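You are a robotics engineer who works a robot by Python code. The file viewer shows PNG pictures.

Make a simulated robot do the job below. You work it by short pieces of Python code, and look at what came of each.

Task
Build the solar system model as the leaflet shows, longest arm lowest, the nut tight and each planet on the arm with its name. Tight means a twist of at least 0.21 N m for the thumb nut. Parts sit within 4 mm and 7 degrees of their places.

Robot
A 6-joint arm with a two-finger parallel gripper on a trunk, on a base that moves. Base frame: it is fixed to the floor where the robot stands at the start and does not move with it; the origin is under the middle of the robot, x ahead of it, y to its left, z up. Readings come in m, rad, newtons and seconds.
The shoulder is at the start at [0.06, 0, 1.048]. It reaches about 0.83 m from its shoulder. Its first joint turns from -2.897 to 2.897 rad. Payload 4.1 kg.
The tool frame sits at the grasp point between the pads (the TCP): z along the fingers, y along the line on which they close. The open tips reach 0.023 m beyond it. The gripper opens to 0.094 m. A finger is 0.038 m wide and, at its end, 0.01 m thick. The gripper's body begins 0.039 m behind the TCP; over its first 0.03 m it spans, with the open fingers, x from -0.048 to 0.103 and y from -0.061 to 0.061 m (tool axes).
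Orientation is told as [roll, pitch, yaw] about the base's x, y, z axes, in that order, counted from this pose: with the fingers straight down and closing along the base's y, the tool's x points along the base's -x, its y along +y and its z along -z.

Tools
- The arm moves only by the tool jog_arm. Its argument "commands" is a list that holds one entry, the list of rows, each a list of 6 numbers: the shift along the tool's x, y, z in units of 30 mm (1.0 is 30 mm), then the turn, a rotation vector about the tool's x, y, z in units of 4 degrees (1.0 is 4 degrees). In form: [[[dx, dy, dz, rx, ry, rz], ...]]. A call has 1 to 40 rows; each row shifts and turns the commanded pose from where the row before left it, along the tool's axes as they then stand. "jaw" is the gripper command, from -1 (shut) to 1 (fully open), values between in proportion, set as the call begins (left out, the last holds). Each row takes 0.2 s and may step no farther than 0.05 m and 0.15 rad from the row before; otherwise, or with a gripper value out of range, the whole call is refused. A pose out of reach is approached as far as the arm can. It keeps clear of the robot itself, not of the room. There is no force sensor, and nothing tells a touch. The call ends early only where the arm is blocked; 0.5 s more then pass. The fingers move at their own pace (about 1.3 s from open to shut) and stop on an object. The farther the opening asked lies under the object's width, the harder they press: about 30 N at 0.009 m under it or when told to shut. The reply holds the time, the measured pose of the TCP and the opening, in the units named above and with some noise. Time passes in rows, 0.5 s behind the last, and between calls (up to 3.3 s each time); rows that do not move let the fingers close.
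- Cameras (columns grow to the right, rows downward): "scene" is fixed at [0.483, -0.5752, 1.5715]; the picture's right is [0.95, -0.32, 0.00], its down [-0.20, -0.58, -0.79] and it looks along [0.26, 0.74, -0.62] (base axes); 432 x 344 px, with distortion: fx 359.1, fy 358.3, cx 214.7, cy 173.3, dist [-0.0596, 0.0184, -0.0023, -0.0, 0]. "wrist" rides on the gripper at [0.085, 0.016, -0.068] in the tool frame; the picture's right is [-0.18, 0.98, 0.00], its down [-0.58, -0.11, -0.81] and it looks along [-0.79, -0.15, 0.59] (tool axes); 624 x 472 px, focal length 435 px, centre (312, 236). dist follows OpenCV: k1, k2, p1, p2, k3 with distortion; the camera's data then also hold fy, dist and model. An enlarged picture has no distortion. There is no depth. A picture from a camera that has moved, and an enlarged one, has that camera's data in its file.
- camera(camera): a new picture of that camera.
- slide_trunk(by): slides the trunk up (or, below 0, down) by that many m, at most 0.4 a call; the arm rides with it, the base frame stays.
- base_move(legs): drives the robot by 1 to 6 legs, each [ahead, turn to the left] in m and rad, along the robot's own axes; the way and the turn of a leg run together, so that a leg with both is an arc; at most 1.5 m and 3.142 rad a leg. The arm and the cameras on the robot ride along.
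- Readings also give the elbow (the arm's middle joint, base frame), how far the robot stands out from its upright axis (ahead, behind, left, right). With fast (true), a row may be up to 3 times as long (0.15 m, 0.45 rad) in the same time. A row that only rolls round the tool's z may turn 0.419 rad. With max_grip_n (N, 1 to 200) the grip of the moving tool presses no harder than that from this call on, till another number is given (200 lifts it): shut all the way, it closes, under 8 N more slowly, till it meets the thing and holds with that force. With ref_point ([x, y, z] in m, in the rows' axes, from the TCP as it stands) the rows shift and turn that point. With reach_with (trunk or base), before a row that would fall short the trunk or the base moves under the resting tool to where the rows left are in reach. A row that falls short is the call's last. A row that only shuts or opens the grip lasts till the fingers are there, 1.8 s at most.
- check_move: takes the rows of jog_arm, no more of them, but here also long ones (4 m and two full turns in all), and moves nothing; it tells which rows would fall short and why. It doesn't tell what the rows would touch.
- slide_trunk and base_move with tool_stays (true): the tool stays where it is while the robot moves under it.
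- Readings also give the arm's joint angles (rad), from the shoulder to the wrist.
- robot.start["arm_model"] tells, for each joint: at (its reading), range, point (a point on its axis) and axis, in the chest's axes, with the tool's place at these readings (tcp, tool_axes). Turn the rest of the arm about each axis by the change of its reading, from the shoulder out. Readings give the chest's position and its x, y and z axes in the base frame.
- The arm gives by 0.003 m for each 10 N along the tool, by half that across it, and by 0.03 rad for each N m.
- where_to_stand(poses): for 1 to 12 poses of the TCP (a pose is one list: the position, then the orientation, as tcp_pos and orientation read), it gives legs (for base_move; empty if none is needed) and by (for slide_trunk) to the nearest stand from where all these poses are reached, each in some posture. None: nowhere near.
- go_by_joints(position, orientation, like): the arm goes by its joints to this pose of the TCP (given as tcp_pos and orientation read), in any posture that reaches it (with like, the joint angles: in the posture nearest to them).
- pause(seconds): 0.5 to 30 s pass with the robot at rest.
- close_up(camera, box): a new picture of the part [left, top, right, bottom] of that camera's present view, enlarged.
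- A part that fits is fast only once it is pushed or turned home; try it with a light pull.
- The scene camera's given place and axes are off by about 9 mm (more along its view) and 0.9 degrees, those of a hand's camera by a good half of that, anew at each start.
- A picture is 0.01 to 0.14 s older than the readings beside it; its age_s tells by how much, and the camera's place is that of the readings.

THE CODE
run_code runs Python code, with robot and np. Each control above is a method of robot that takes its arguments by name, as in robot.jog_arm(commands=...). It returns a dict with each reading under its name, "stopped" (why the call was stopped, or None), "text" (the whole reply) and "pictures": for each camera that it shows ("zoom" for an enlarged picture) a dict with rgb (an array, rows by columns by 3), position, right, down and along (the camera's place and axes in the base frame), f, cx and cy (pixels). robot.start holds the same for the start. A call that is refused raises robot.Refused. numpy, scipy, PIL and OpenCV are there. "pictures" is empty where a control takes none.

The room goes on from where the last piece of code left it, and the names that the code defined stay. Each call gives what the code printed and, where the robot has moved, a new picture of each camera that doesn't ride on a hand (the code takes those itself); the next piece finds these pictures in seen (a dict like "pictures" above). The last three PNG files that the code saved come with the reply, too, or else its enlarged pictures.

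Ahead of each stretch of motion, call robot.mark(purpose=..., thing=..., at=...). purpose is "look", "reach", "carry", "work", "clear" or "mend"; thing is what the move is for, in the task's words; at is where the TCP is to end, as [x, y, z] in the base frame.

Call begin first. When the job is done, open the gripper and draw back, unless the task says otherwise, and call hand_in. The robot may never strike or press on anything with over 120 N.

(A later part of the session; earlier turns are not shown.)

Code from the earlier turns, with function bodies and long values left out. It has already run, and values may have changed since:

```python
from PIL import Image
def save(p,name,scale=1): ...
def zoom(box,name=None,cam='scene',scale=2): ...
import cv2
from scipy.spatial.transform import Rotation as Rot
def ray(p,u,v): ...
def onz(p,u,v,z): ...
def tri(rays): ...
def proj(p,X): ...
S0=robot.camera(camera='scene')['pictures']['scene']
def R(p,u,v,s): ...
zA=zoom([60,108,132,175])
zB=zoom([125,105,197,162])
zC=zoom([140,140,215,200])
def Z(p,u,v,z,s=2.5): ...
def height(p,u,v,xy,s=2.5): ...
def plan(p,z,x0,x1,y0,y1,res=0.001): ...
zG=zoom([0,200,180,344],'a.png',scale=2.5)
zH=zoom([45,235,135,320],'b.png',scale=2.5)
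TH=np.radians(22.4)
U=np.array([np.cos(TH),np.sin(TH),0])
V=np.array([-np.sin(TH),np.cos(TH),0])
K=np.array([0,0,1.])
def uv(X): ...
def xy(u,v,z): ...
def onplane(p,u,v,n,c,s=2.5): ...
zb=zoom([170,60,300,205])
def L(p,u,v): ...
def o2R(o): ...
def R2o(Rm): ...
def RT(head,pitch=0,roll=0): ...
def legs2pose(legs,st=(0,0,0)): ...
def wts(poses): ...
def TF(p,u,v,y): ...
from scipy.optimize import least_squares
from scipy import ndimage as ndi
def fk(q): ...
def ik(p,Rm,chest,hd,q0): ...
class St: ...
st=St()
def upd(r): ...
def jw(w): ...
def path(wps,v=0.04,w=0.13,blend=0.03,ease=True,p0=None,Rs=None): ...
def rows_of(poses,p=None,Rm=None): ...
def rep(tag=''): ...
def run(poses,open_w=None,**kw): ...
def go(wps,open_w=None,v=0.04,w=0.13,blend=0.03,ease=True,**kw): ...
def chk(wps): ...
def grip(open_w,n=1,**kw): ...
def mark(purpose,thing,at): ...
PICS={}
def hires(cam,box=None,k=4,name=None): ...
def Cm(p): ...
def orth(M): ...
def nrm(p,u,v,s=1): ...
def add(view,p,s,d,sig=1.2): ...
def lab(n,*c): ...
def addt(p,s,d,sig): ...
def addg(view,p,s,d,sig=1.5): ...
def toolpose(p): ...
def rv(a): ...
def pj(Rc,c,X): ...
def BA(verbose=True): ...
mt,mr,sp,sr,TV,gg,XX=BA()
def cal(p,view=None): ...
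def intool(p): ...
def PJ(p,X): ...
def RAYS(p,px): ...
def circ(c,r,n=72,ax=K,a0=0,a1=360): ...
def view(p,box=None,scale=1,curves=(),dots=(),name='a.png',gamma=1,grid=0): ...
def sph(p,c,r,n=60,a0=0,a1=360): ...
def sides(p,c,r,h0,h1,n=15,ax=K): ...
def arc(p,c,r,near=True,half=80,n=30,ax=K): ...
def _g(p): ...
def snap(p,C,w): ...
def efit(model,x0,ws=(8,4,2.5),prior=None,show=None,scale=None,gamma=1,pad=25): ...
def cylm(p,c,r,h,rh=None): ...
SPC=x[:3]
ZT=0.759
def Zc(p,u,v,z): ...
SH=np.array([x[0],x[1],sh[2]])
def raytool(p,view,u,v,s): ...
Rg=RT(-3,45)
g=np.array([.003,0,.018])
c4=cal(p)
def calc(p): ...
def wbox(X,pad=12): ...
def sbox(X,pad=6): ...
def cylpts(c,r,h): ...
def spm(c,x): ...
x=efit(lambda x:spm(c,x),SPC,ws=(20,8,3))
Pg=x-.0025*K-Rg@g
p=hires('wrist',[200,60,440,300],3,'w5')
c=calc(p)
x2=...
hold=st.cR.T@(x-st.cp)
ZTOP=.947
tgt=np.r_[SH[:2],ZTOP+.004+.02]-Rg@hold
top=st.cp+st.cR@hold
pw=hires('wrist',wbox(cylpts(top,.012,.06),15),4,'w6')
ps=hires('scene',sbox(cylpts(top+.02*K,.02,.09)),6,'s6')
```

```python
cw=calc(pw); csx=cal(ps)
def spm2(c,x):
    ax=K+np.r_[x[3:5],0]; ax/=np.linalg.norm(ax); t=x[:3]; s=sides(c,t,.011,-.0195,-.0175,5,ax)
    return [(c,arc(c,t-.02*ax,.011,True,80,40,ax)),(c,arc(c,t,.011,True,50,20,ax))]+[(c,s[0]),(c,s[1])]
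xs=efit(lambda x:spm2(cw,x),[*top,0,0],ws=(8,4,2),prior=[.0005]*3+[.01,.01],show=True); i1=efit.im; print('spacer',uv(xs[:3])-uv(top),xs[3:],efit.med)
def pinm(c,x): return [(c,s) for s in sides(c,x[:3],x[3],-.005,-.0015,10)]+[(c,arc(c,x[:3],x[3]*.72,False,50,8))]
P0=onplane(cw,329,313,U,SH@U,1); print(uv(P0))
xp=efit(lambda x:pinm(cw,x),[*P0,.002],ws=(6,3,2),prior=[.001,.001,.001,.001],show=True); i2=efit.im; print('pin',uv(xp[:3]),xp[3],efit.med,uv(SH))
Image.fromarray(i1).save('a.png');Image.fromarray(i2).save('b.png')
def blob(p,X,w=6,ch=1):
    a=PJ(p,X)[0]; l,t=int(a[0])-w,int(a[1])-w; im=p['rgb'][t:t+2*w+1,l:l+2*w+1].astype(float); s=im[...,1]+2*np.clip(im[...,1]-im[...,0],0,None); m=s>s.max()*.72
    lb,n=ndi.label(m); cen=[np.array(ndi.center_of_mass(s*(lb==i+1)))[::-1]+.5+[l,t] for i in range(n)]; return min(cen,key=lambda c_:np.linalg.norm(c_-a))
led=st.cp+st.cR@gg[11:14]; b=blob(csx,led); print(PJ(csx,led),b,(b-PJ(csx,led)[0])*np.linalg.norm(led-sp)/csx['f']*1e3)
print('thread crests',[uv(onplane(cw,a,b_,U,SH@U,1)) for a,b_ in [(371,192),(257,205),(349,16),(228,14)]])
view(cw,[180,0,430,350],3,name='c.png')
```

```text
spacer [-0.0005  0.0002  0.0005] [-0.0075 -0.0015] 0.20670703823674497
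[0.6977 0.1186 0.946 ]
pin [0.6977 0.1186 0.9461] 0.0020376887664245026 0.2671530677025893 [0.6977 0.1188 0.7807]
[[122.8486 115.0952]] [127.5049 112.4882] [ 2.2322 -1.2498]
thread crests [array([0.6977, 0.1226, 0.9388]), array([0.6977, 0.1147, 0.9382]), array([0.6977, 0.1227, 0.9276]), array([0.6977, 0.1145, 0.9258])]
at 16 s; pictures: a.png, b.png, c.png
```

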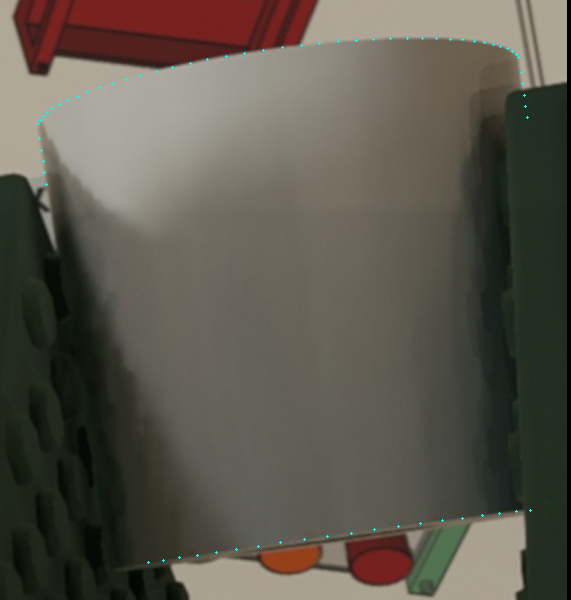

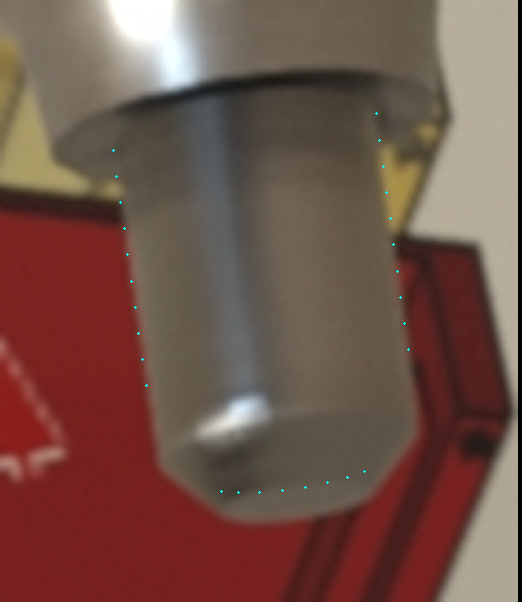

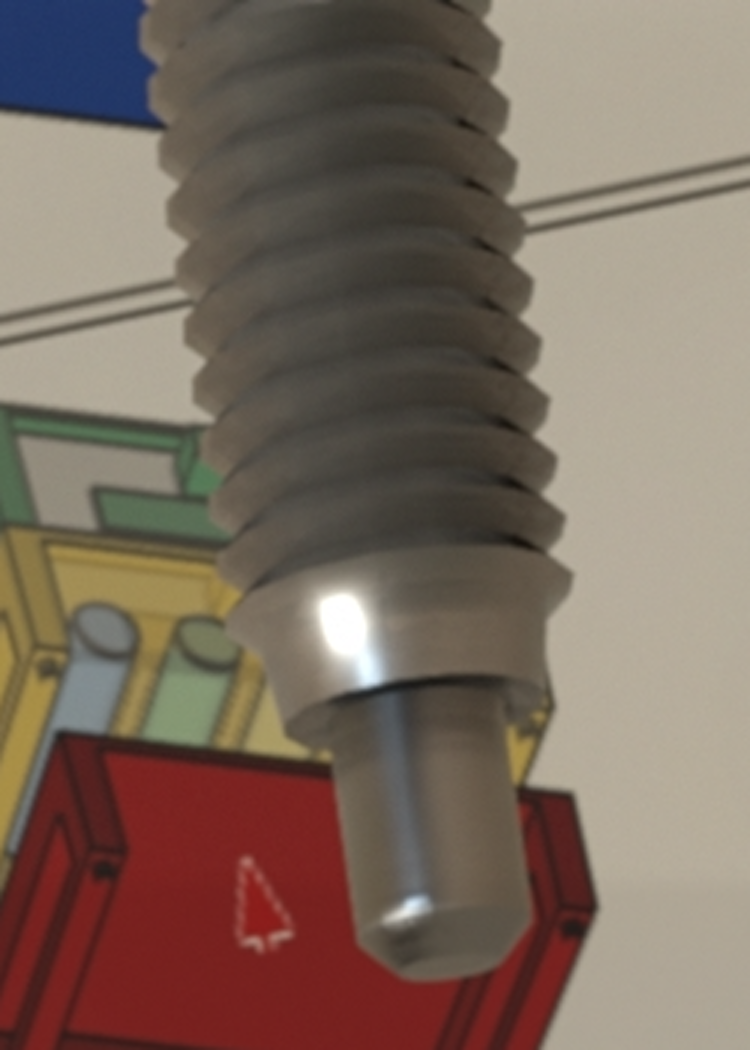

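```python
d=np.r_[(xp[:2]-(xs[:2]-.02*xs[3:5])),0]; print(uv(d)); hold=st.cR.T@(xs[:3]-st.cp)
go([(st.cp+d-.004*K,Rg),(st.cp+d-.034*K,Rg)],v=.012,blend=.002)
top=st.cp+st.cR@hold
pw=hires('wrist',wbox(cylpts(top,.012,.06),15),4,'w7'); ps=hires('scene',sbox(cylpts(top+.02*K,.02,.09)),6,'s7'); cw=calc(pw)
xs=efit(lambda x:spm2(cw,x),[*top,*xs[3:]],ws=(8,4,2),prior=[.0005]*3+[.01,.01]); print('spacer',uv(xs[:3]),xs[3:],efit.med)
xq=efit(lambda x:[(cw,s) for s in sides(cw,[x[0],x[1],.9],x[2],-.002,.009,20)],[*SH[:2],.005],prior=[.001,.001,1],show='b.png'); print(uv([*xq[:2],0]),xq[2]); save(pw,'a.png')
```

```text
[ 0.0004 -0.0003  0.    ]
 t 17.6 uv [0.688  0.1172 0.9482] err mm [ 0.5 -1.8 -1.1] mrad [2.2 2.3 3.2] open 0.0198 q [-0.672  0.531  0.     1.164 -0.349  0.721  0.506] stop None
spacer [0.6966 0.1188 0.9377] [-0.0119 -0.0027] 0.2345282152520233
[0.6977 0.1186 0.    ] 0.004981700856442666
at 18 s; pictures: scene, b.png, a.png
```

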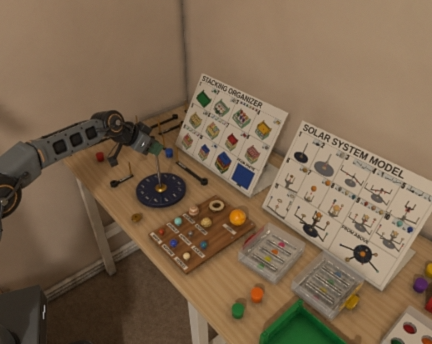

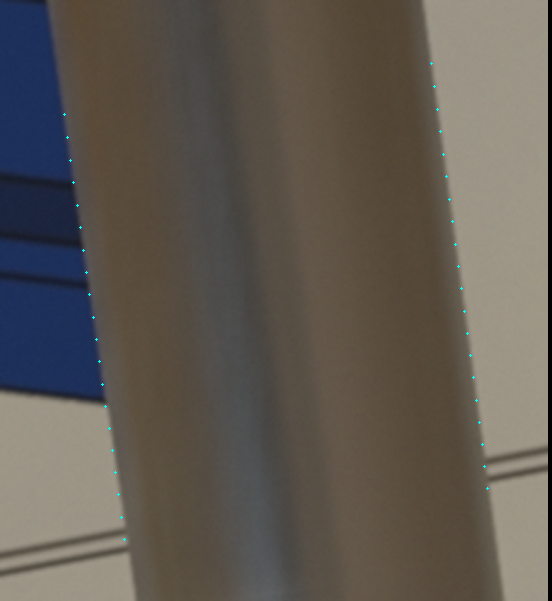

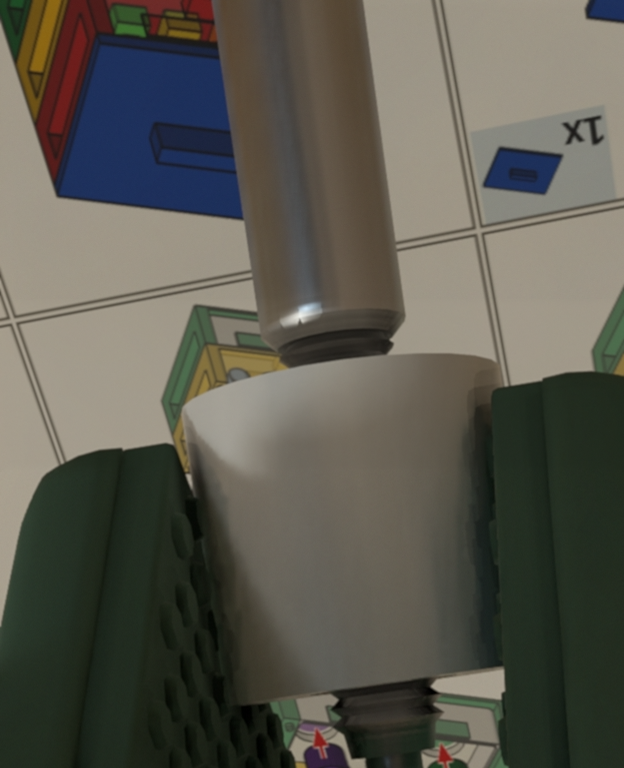

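```python
go([(st.cp-.03*K,Rg)],v=.01)
top=st.cp+st.cR@hold
pw=hires('wrist',wbox(cylpts(top,.012,.06),15),4,'w8'); ps=hires('scene',sbox(cylpts(top+.06*K,.03,.1)),6,'s8'); cw=calc(pw)
xq=efit(lambda x:[(cw,s) for s in sides(cw,[x[0],x[1],top[2]-.02],.00498,-.02,-.002,20)],SH[:2]); print(uv([*xq[:2],0])); save(pw,'a.png'); save(ps,'b.png',2)
```

```text
t 18.8 uv [0.6864 0.1172 0.9188] err mm [-1.1 -1.8 -0.5] mrad [0.9 6.  6.2] open 0.0197 q [-0.67   0.538  0.     1.239 -0.384  0.644  0.55 ] stop None
[0.6975 0.1188 0.    ]
at 19 s; pictures: scene, a.png, b.png
```

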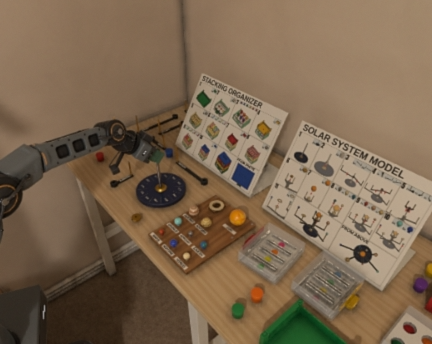

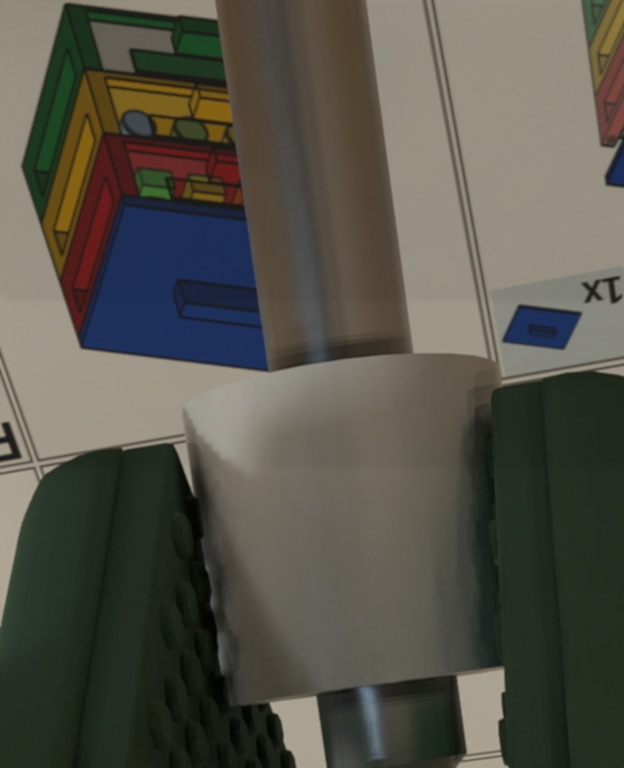

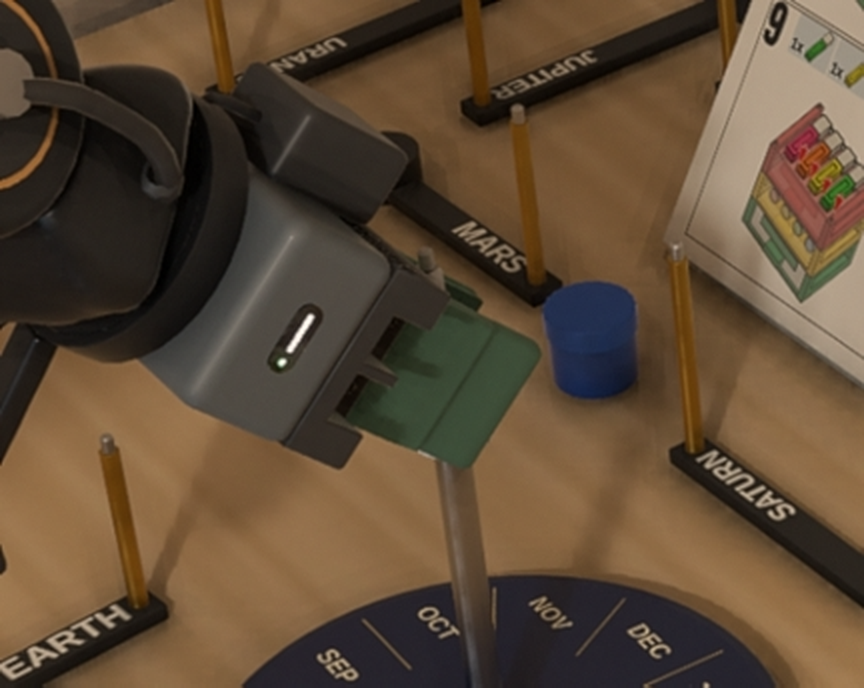

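```python
top=st.cp+st.cR@hold
go([(st.cp+(SH[2]+.0205-top[2])*K,Rg)],v=.02)
top=st.cp+st.cR@hold
pw=hires('wrist',wbox(cylpts(top,.02,.035),15),4,'w9'); save(pw,'a.png')
```

```text
t 20.4 uv [0.6866 0.117  0.8137] err mm [-0.9 -2.   0.7] mrad [2.2 2.3 4.2] open 0.0197 q [-0.672  0.621  0.     1.426 -0.611  0.403  0.812] stop None
at 20 s; pictures: scene, a.png
```

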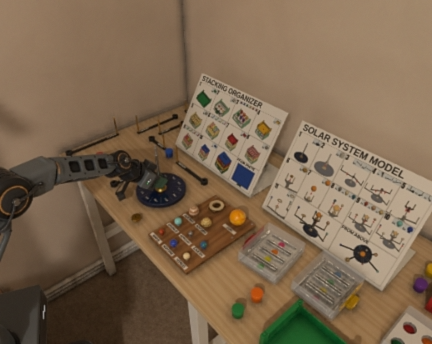

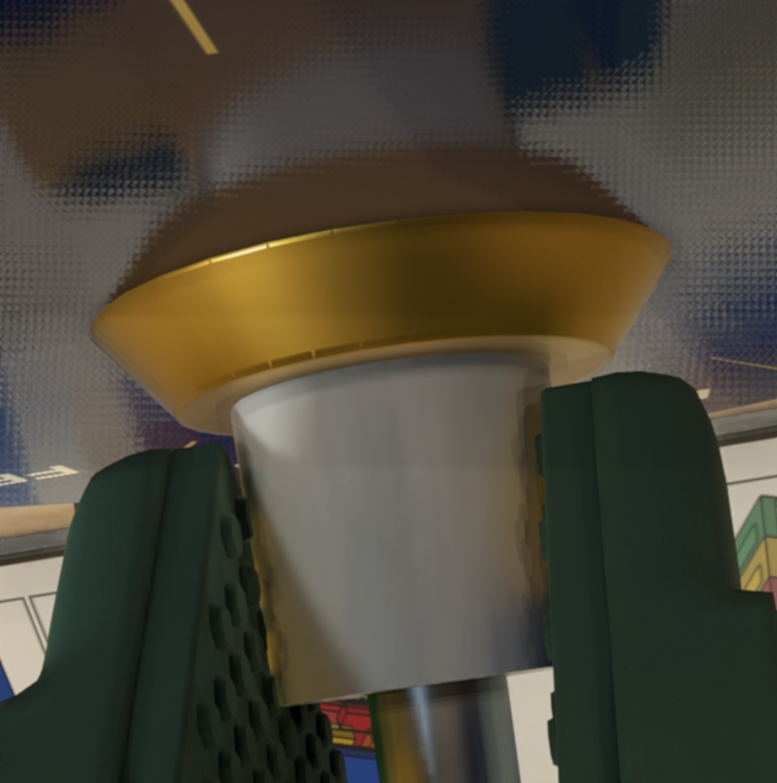

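```python
hov=xy(.585,.21,.92)
mark('clear','spacer',hov)
grip(.045)
go([(st.cp-.045*U+.02*K,Rg),(hov,RT(12,25))],open_w=.086,v=.035)
pw=hires('wrist',[0,0,624,300],2,'w10'); save(pw,'a.png')
pf=hires('scene',[0,215,170,344],4,'s10'); save(pf,'b.png',1.6)
```

```text
t 21.4 uv [0.6868 0.1172 0.8129] err mm [-0.7 -1.8 -0.1] mrad [0.9 1.8 2.8] open 0.0447 q [-0.67   0.625  0.     1.422 -0.607  0.405  0.806] stop None
 t 23.2 uv [0.5846 0.2092 0.9209] err mm [-0.4 -0.8  0.9] mrad [-1.1 -1.6  1.8] open 0.0856 q [-0.834  0.442  0.     1.281 -0.117  0.997  0.274] stop None
at 23 s; pictures: scene, a.png, b.png
```

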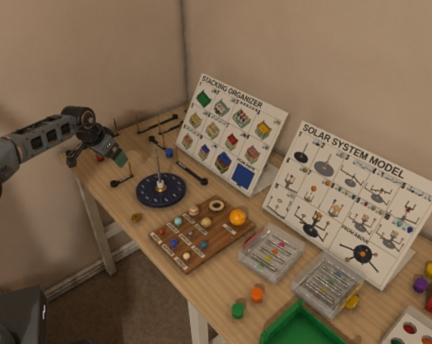

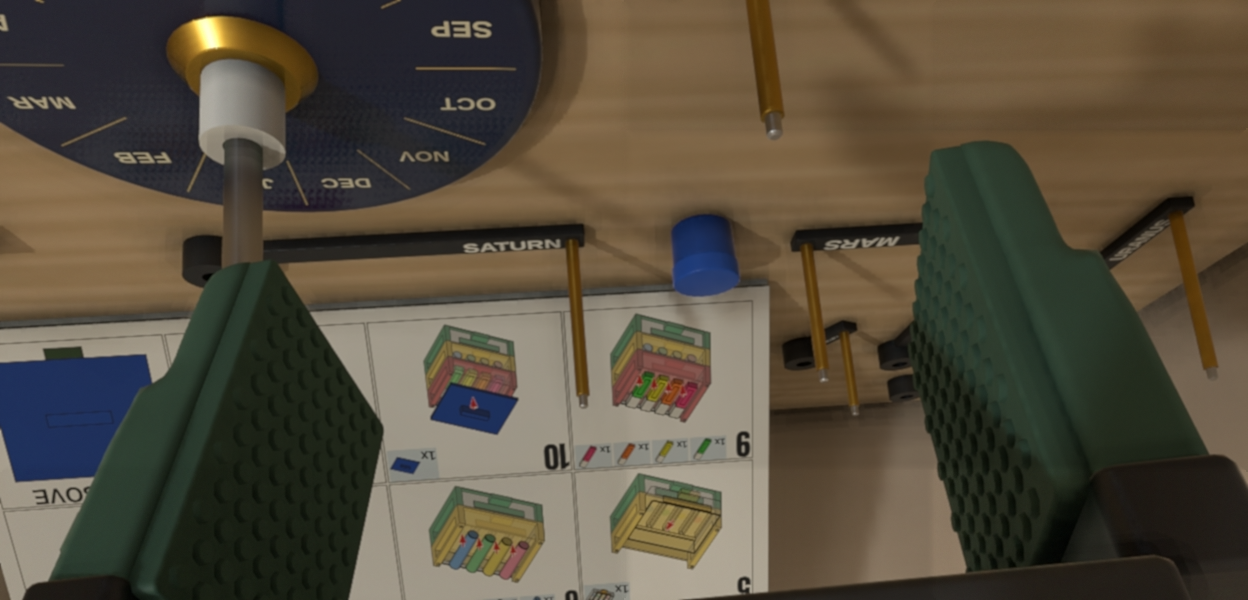

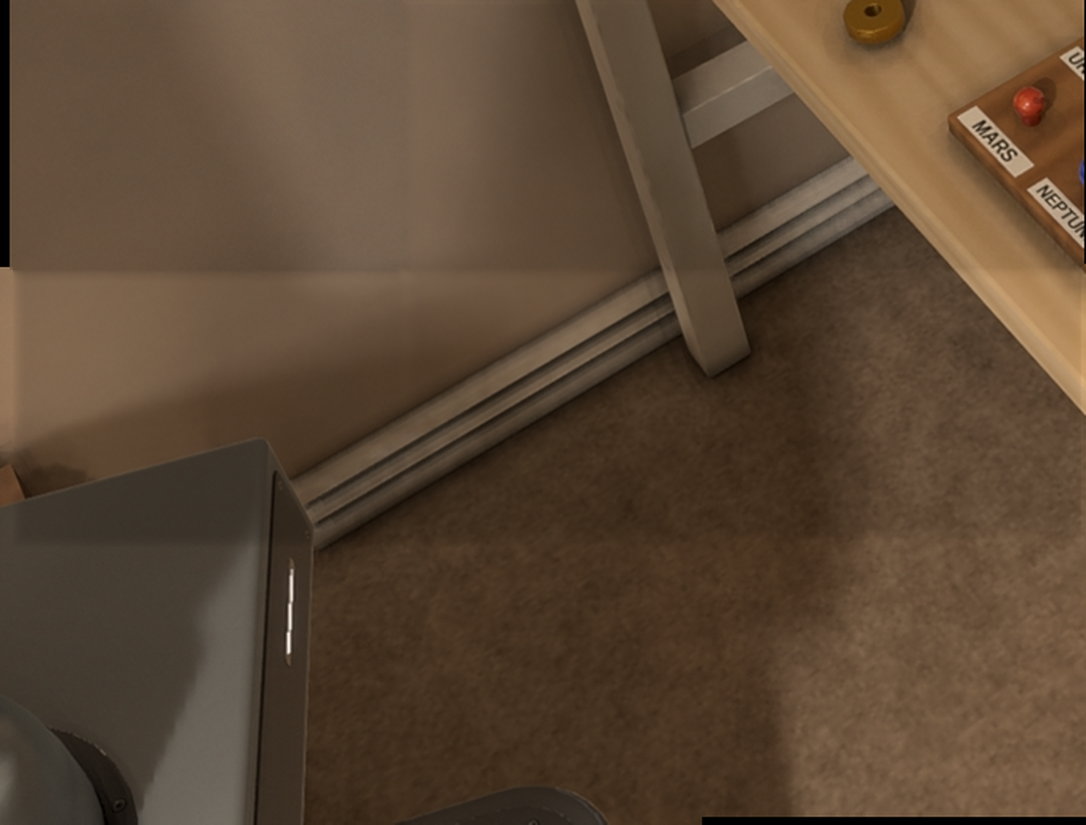

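```python
cf=cal(pf)
for a in [(318,550),(675,338),(892,207),(711,376),(749,350),(690,347)]: print('floor',a,uv(Z(cf,*a,0,1.6)))
for a in [(292,483),(660,268),(850,157)]: print('skirt top',[uv(onplane(cf,*a,V,vv,1.6)) for vv in(.59,.6)])
for z in(.668,): print('plate',Z(cf,264,438,z,1.6),Z(cf,0,506,z,1.6))
for z in(.15,.2,.25): print('base',Z(cf,398,824,z,1.6),Z(cf,540,787,z,1.6),Z(cf,607,824,z,1.6))
for a in [(135,697),(220,857),(180,857),(100,735)]: print('thing',a,uv(Zc(zG,*a,0)))
for z in(0.1,.2,.3,.4): print('brown',z,uv(Z(cf,12,465,z,1.6)),uv(Z(cf,26,498,z,1.6)))
print('stretcher',uv(onplane(cf,685,115,V,.52,1.6)),uv(onplane(cf,694,147,V,.52,1.6)))
view(zG,[0,200,160,343],7,gamma=.55,name='a.png')
view(pf,[0,240,150,360],7,gamma=.7,name='b.png')
w1c=cal(PICS['w1']); print('back skirt',uv(onz(w1c,940,280,0)),uv(onz(w1c,350,525,0)))
for z in (0.3,0.35,0.4,.45): print('shelf',z,uv(onz(w1c,1005,65,z)),uv(onz(w1c,1110,0,z)),uv(onz(cal(PICS['w2'],'w2'),522/.8,0,z)),uv(onz(cal(PICS['w2'],'w2'),580/.8,180/.8,z)))
```

```text
floor (318, 550) [0.2388 0.5745 0.    ]
floor (675, 338) [0.547  0.5697 0.    ]
floor (892, 207) [0.7644 0.5686 0.    ]
floor (711, 376) [0.5514 0.5139 0.    ]
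floor (749, 350) [0.5887 0.516  0.    ]
floor (690, 347) [0.5523 0.5526 0.    ]
skirt top [array([0.2451, 0.59  , 0.068 ]), array([0.2452, 0.6   , 0.0564])]
skirt top [array([0.5583, 0.59  , 0.0663]), array([0.5609, 0.6   , 0.0547])]
skirt top [array([0.7446, 0.59  , 0.0652]), array([0.7485, 0.6   , 0.0536])]
plate [0.1797 0.1884 0.668 ] [0.0653 0.1901 0.668 ]
base [0.1022 0.2833 0.15  ] [0.1902 0.2781 0.15  ] [0.2301 0.2387 0.15  ]
base [0.1155 0.2535 0.2   ] [0.2005 0.2484 0.2   ] [0.2389 0.2105 0.2   ]
base [0.1288 0.2236 0.25  ] [0.2107 0.2188 0.25  ] [0.2477 0.1822 0.25  ]
thing (135, 697) [ 0.1041  0.5785 -0.    ]
thing (220, 857) [0.1099 0.4004 0.    ]
thing (180, 857) [0.0869 0.4208 0.    ]
thing (100, 735) [0.0723 0.5637 0.    ]
brown 0.1 [0.089  0.7221 0.1   ] [0.0885 0.6844 0.1   ]
brown 0.2 [0.0986 0.625  0.2   ] [0.0981 0.5898 0.2   ]
brown 0.3 [0.1082 0.5278 0.3   ] [0.1077 0.4953 0.3   ]
brown 0.4 [0.1178 0.4307 0.4   ] [0.1174 0.4007 0.4   ]
stretcher [0.5939 0.52   0.2896] [0.5936 0.52   0.2526]
back skirt [ 1.1586 -0.3266  0.    ] [ 1.1408 -1.4902  0.    ]
shelf 0.3 [ 0.6798 -0.1954  0.3   ] [ 0.672  -0.1211  0.3   ] [ 0.7326 -0.2102  0.3   ] [ 0.8762 -0.2136  0.3   ]
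shelf 0.35 [ 0.6447 -0.1994  0.35  ] [ 0.6374 -0.1309  0.35  ] [ 0.7022 -0.1958  0.35  ] [ 0.8346 -0.1989  0.35  ]
shelf 0.4 [ 0.6095 -0.2033  0.4   ] [ 0.6029 -0.1407  0.4   ] [ 0.6719 -0.1814  0.4   ] [ 0.793  -0.1843  0.4   ]
shelf 0.45 [ 0.5744 -0.2073  0.45  ] [ 0.5684 -0.1505  0.45  ] [ 0.6415 -0.167   0.45  ] [ 0.7514 -0.1696  0.45  ]
at 23 s; pictures: a.png, b.png
```

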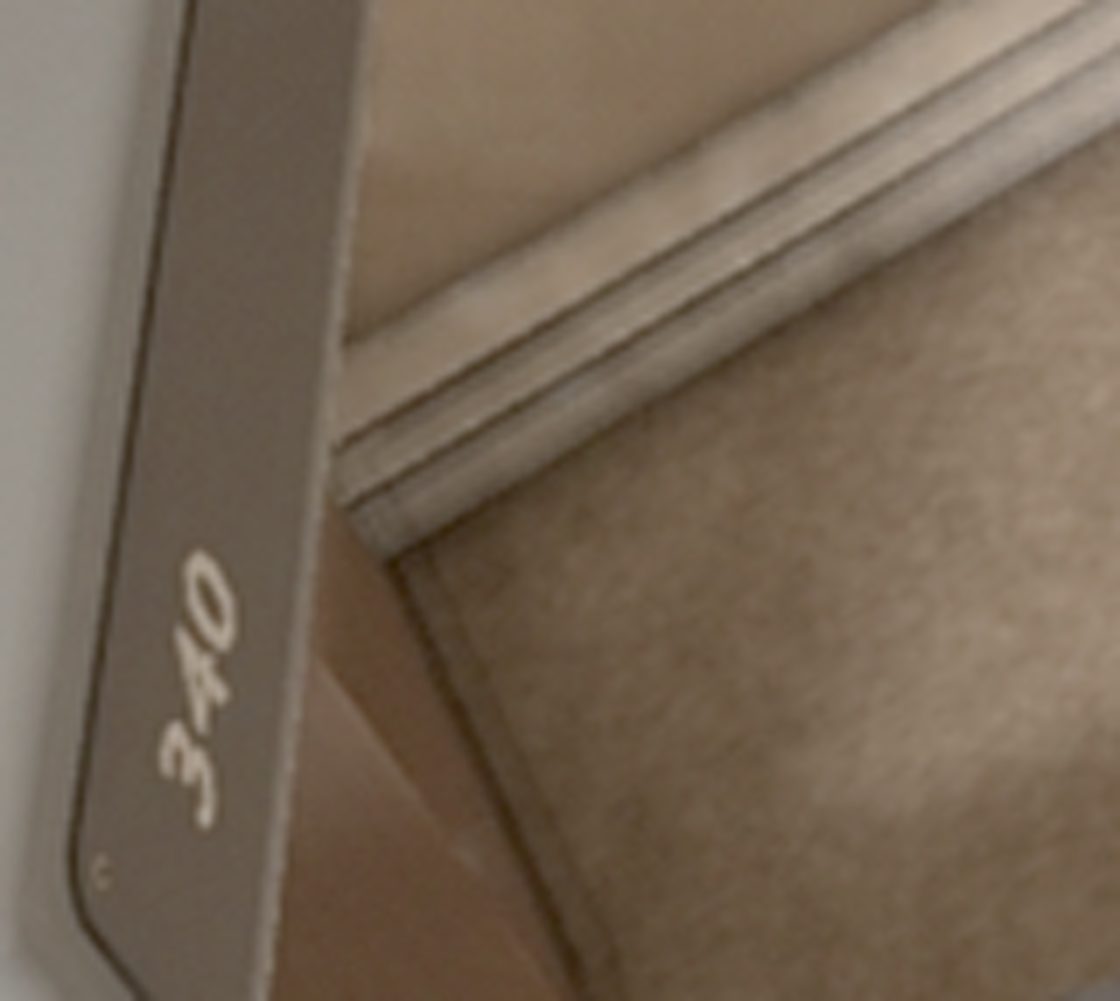

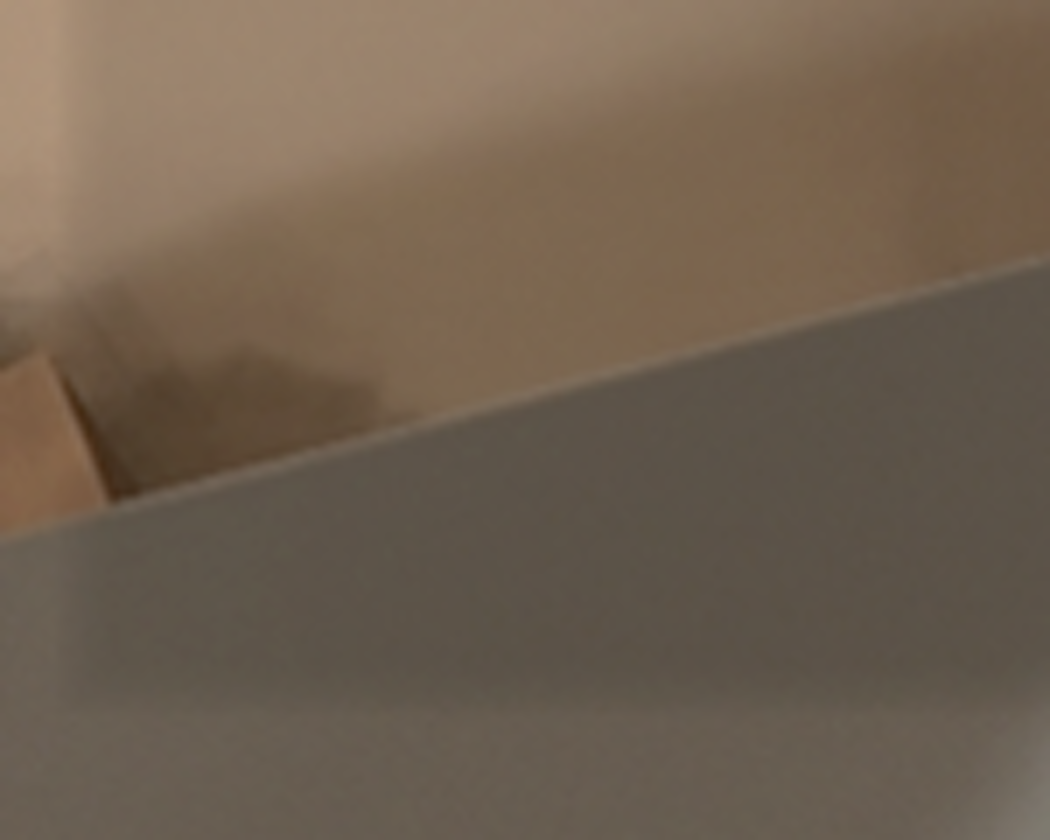

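```python
cg=cal(zG)
for a in [(315,660),(545,990)]: print(uv(onplane(cg,a[0]/7,200+a[1]/7,U,.108,1)))
for a in [(395,560),(585,995)]: print(uv(onz(cg,a[0]/7,200+a[1]/7,0)))
print('apron',uv(onplane(w1c,940,420,U,0.551,1)),uv(onplane(w1c,940,450,U,0.515,1)))
c10=cal(PICS['w10'])
for n,a,b in [('mer tip',(854,412),(zB,826,246)),('mars tip',(824,378),(zB,569,428)),('sat tip',(584,403),(zC,520,71)),('ura tip',(1213,375),(zB,165,150)),('ear tip',(773,131),(zA,961,680))]:
    X,e=tri([ray(c10,*a),R(cal(b[0]),b[1],b[2],2.5)]); print(n,uv(X),e)
print('mer hub',uv(onz(c10,799,361,ZT+.014)),'ven hub?',uv(onz(c10,903,396,ZT+.014)))
```

```text
[0.108  0.3183 0.2963]
[0.108  0.3173 0.1383]
[0.107  0.5725 0.    ]
[0.104  0.4073 0.    ]
apron [ 0.551  -0.2905  0.6933] [ 0.515  -0.2883  0.734 ]
mer tip [0.9748 0.3733 0.8159] [0.0007258490830508268, 0.0007258490830508251]
mars tip [0.8539 0.3209 0.8312] [0.0011370764860350981, 0.0011370764860350571]
sat tip [0.8356 0.2097 0.8409] [0.001057976903507946, 0.0010579769035079828]
ura tip [0.8433 0.4964 0.8448] [0.0007119304177513823, 0.0007119304177513447]
ear tip [0.6638 0.2578 0.8266] [0.0009342098525825541, 0.0009342098525825913]
mer hub [0.9985 0.3502 0.773 ] ven hub? [1.0974 0.4535 0.773 ]
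at 23 s; pictures: none, as the robot has not moved
```

```python
mark('reach','Neptune arm',xy(.637,.515,.783))
r=robot.base_move(legs=[[0.240,0.74]],tool_stays=True); upd(r); print(r['text']); rep()
def bpose(): x,y,h=st.r['robot x, y, heading']; return uv([x,y,0])[:2],np.degrees(h-TH)
print(bpose())
```

```text
time: 29.9
tcp_pos: [0.4651, 0.4163, 0.9207]
orientation: [0.005, -0.434, 0.599]
opening: 0.0856
joint angles: [-0.323, -0.272, 0.0, 2.124, -0.236, 0.909, 0.571]
elbow: [0.24, 0.0807, 1.1425]
trunk travel left (down, up): [-0.259, 0.331]
robot x, y, heading: [0.2226, 0.087, 0.736]
stands out: [0.436, 0.258, 0.282, 0.268]
chest position: [0.221, 0.0855, 0.829]
chest axes: [[0.7405, 0.6721, 0.0], [-0.6721, 0.7405, 0.0], [0.0, 0.0, 1.0]]
 t 29.9 uv [0.5886 0.2077 0.9207] err mm [ 3.6 -2.3  0.7] mrad [2.4 4.5 0.7] open 0.0856 q [-0.323 -0.272  0.     2.124 -0.236  0.909  0.571] stop None
(array([ 0.239 , -0.0044]), np.float64(19.769693721628588))
at 30 s; pictures: scene
```

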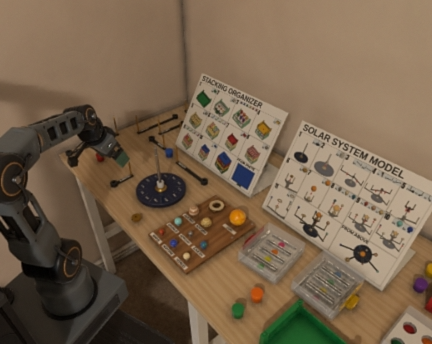

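```python
pf=hires('scene',[0,215,200,344],3,'s11'); save(pf,'a.png',1.8)
```

```text
at 30 s; pictures: a.png
```

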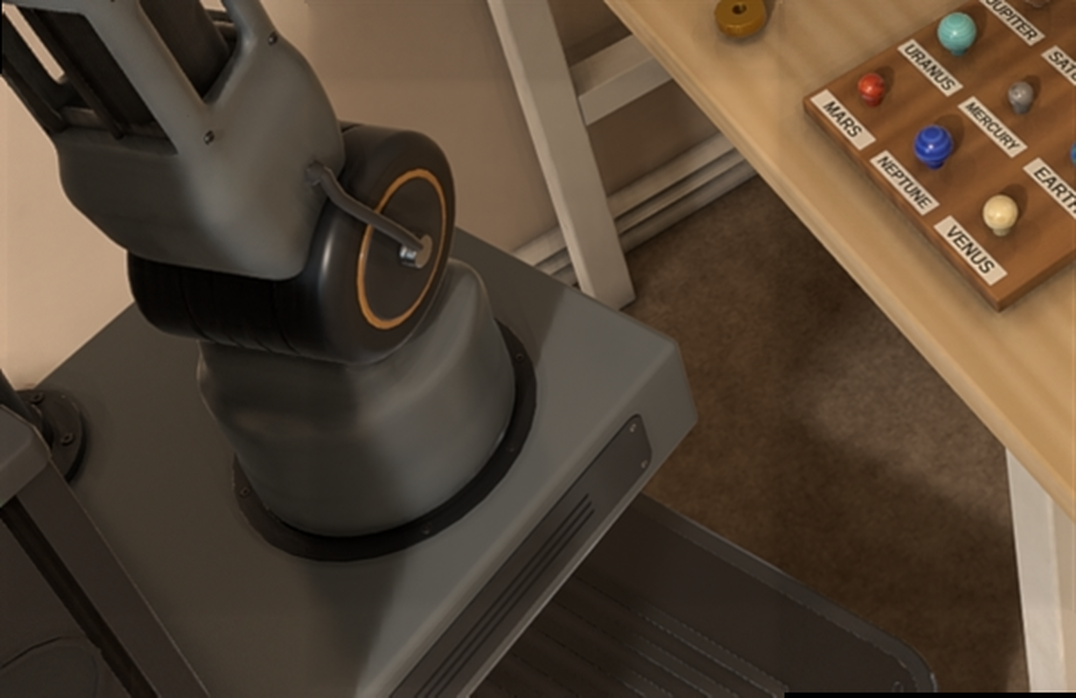

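```python
cf=cal(pf)
def torob(X):
    x,y,h=st.r['robot x, y, heading']; return Rot.from_euler('z',-h).as_matrix()@(np.array(X)-[x,y,0])
for n,a,z in [('FR top',(678,345),.668),('front',(458,226),.668),('right',(400,660),.668),('left',(135,305),.668),('rear',(80,500),.668),('pole',(40,435),.668),('ring',(537,385),.668),('base front',(650,497),.17),('base c',(900,640),.17),('base c2',(935,685),.17)]:
    X=Z(cf,*a,z,1.8); print(n,torob(X),uv(X))
print('FR bottom',height(cf,697,420,Z(cf,678,345,.668),1.8))
```

```text
FR top [ 0.1713 -0.11    0.668 ] [ 0.4374 -0.05    0.668 ]
front [0.1732 0.0624 0.668 ] [0.3808 0.1129 0.668 ]
right [-0.0351 -0.1084  0.668 ] [ 0.2426 -0.1183  0.668 ]
left [0.0415 0.1861 0.668 ] [0.215  0.1848 0.668 ]
rear [-0.0547  0.1059  0.668 ] [0.1517 0.0768 0.668 ]
pole [-0.0399  0.1591  0.668 ] [0.1476 0.1319 0.668 ]
ring [ 0.1135 -0.0579  0.668 ] [ 0.3653 -0.0205  0.668 ]
base front [0.2776 0.1158 0.17  ] [0.461  0.1985 0.17  ]
base c [ 0.2774 -0.1334  0.17  ] [ 0.5451 -0.0361  0.17  ]
base c2 [ 0.2615 -0.1764  0.17  ] [ 0.5448 -0.0819  0.17  ]
FR bottom [0.4129 0.2335 0.433 ]
at 30 s; pictures: none, as the robot has not moved
```

```python
r=robot.slide_trunk(by=0.18,tool_stays=True); upd(r); rep(); print(r['chest position'],r['stands out'])
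pf=hires('scene',[0,180,200,344],3,'s12'); save(pf,'a.png',1.8)
pw=hires('wrist',[0,0,624,300],2,'w12'); c=cal(pw); print(uv(c['tp'])-uv(st.cp),Rot.from_matrix(c['tR']@st.cR.T).as_rotvec())
```

```text
t 33.1 uv [0.5888 0.2074 0.9202] err mm [ 3.8 -2.6  0.2] mrad [ 2.4  4.5 -0.3] open 0.0856 q [-0.323  0.028  0.     2.435 -0.588  0.339  0.984] stop None
[0.222, 0.0856, 1.0091] [0.436, 0.258, 0.282, 0.268]
[ 0.0057 -0.0031 -0.0013] [-0.0007  0.0058 -0.0021]
at 33 s; pictures: scene, a.png
```

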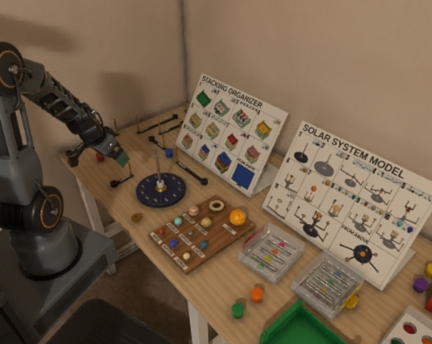

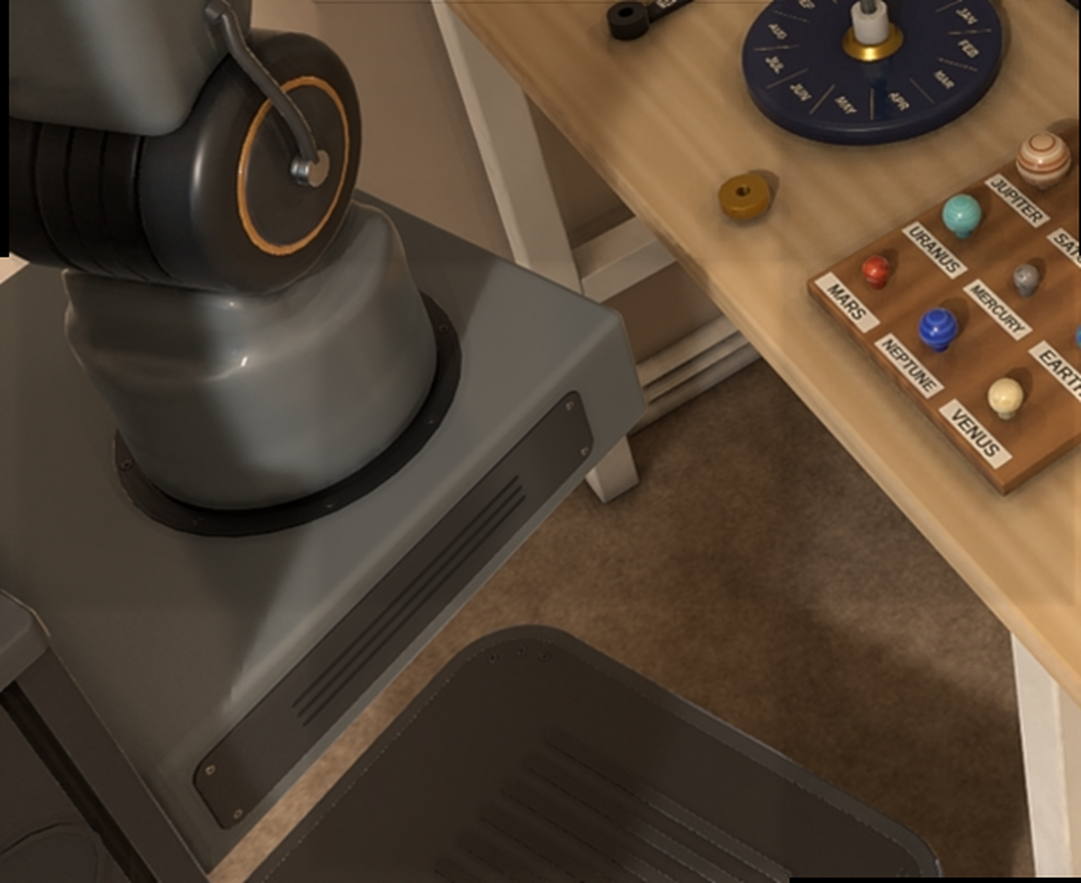

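```python
cf2=cal(pf); zt=1.009-.161
for n,a in [('top',(620,318)),('front',(358,190))]: print(n,torob(Z(cf2,*a,zt,1.8)))
print('bottom corner',[torob(x) for x in [tri([R(cf2,645,415,1.8),(lambda o,d:(o+[0,0,.18],d))(*R(cf,697,420,1.8))])[0]]])
n_=Rot.from_euler('z',st.r['robot x, y, heading'][2]).as_matrix()[:,1]; c_=n_@np.r_[st.r['robot x, y, heading'][:2],0]-.11
for a in [(645,415),(600,460),(215,872)]: print('bottom edge',torob(onplane(cf2,*a,n_,c_,1.8)))
for z in (.12,.17,.22): print(z,[torob(Z(cf2,*a,z,1.8))[:2] for a in [(250,880),(480,643),(530,625),(580,638),(800,770),(915,835),(940,870)]])
save(pw,'a.png')
```

```text
top [ 0.1699 -0.1097  0.848 ]
front [0.1715 0.0777 0.848 ]
bottom corner [array([ 0.1778, -0.0987,  0.7557])]
bottom edge [ 0.1684 -0.11    0.7729]
bottom edge [ 0.1342 -0.11    0.7746]
bottom edge [-0.1062 -0.11    0.7728]
0.12 [array([0.0168, 0.3081]), array([0.2529, 0.2996]), array([0.2865, 0.2739]), array([0.2978, 0.2269]), array([ 0.2933, -0.0132]), array([ 0.2938, -0.1258]), array([ 0.2803, -0.1587])]
0.17 [array([0.0078, 0.2748]), array([0.2356, 0.2666]), array([0.2681, 0.2419]), array([0.279 , 0.1965]), array([ 0.2747, -0.0353]), array([ 0.2752, -0.1441]), array([ 0.2621, -0.1758])]
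0.22 [array([-0.0013,  0.2416]), array([0.2184, 0.2337]), array([0.2497, 0.2098]), array([0.2603, 0.1661]), array([ 0.2561, -0.0574]), array([ 0.2566, -0.1623]), array([ 0.244 , -0.1929])]
at 33 s; pictures: a.png
```

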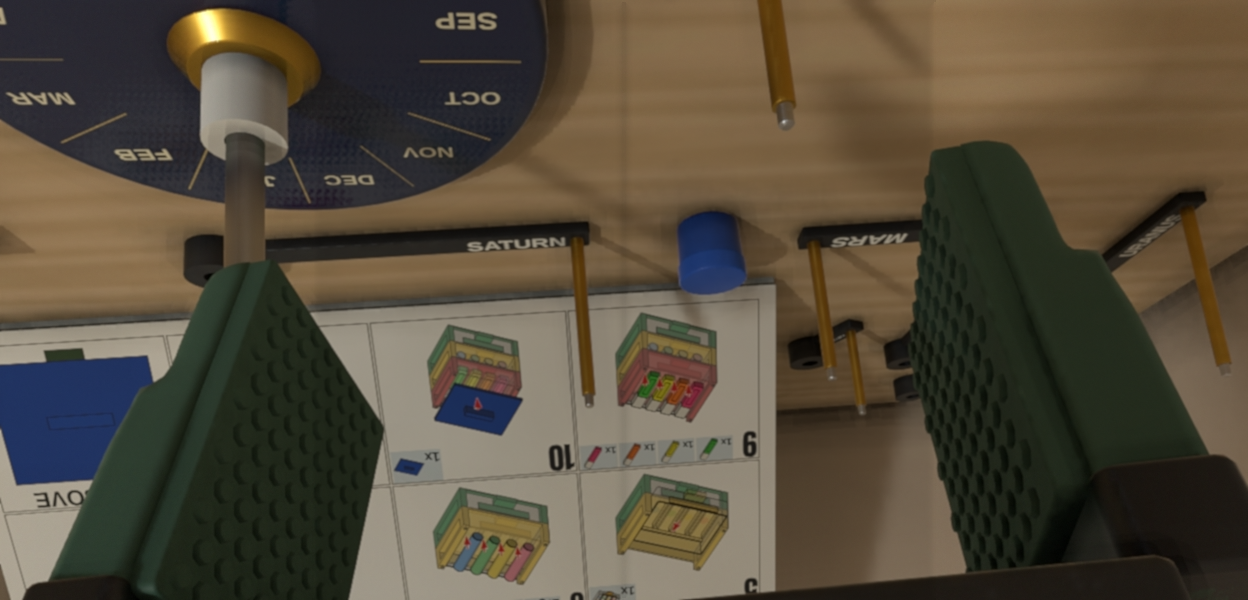

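```python
# leaflet plane
zbc=cal(zb); LBL=Zc(zb,188,500,ZT); LBR=Zc(zb,626,810,ZT); lex=(LBR-LBL)/np.linalg.norm(LBR-LBL); LTL=onplane(zbc,345,80,lex,LBL@lex); print(uv(LBL),uv(LBR),uv(LTL))
ley=(LTL-LBL)/np.linalg.norm(LTL-LBL); ln=np.cross(lex,ley)
def gray(p): return cv2.cvtColor(np.asarray(p['rgb']).astype('uint8'),cv2.COLOR_RGB2GRAY)
ca,cb=cal(PICS['w10']),cal(PICS['w12']); ga,gb=gray(ca),gray(cb)
P3=[];P2=[]
for box,n_,c_ in [((0,0,520,200),K,.775),((400,310,760,590),ln,LBL@ln)]:
    m=np.zeros_like(ga); m[box[1]:box[3],box[0]:box[2]]=255; m[:, 160:330]=0; m[200:420,555:600]=0
    f0=cv2.goodFeaturesToTrack(ga,60,.05,12,mask=m); f1_,ok,_=cv2.calcOpticalFlowPyrLK(ga,gb,f0,None,winSize=(15,15),maxLevel=2)
    for a,b,o in zip(f0[:,0],f1_[:,0],ok[:,0]):
        if o: P3.append(onplane(ca,a[0]+.5,a[1]+.5,n_,c_,1)); P2.append(b+.5)
P3=np.array(P3);P2=np.array(P2)
def posed(p,tp,tR):
    q=dict(p); Rc=tR@mr; q.update(position=tp+tR@mt,right=Rc[:,0],down=Rc[:,1],along=Rc[:,2],tp=tp,tR=tR); return q
s=least_squares(lambda x:(PJ(posed(cb,ca['tp']+x[:3],rv(x[3:])@ca['tR']),P3)-P2).ravel(),np.zeros(6),loss='cauchy',f_scale=.5,x_scale=1e-3)
print('visual shift',uv(s.x[:3]),s.x[3:],np.median(abs(s.fun)),'told',uv(cb['tp']-ca['tp']),Rot.from_matrix(cb['tR']@ca['tR'].T).as_rotvec())
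print('w10 vs commanded',uv(ca['tp']-st.cp),Rot.from_matrix(ca['tR']@st.cR.T).as_rotvec())
# Neptune's arm from the scene camera
pn=hires('scene',[60,112,125,160],6,'s_nep'); save(pn,'a.png',2.5)
```

```text
[0.9052 0.32   0.759 ] [ 0.9011 -0.1046  0.759 ] [1.0556 0.3185 1.0193]
visual shift [ 0.0045 -0.002  -0.0002] [ 0.0017  0.0049 -0.0029] 0.1228963283968767 told [ 0.0051 -0.0017 -0.0004] [ 0.0002  0.005  -0.0044]
w10 vs commanded [ 0.0006 -0.0014 -0.0009] [-0.001   0.0008  0.0022]
at 33 s; pictures: a.png
```

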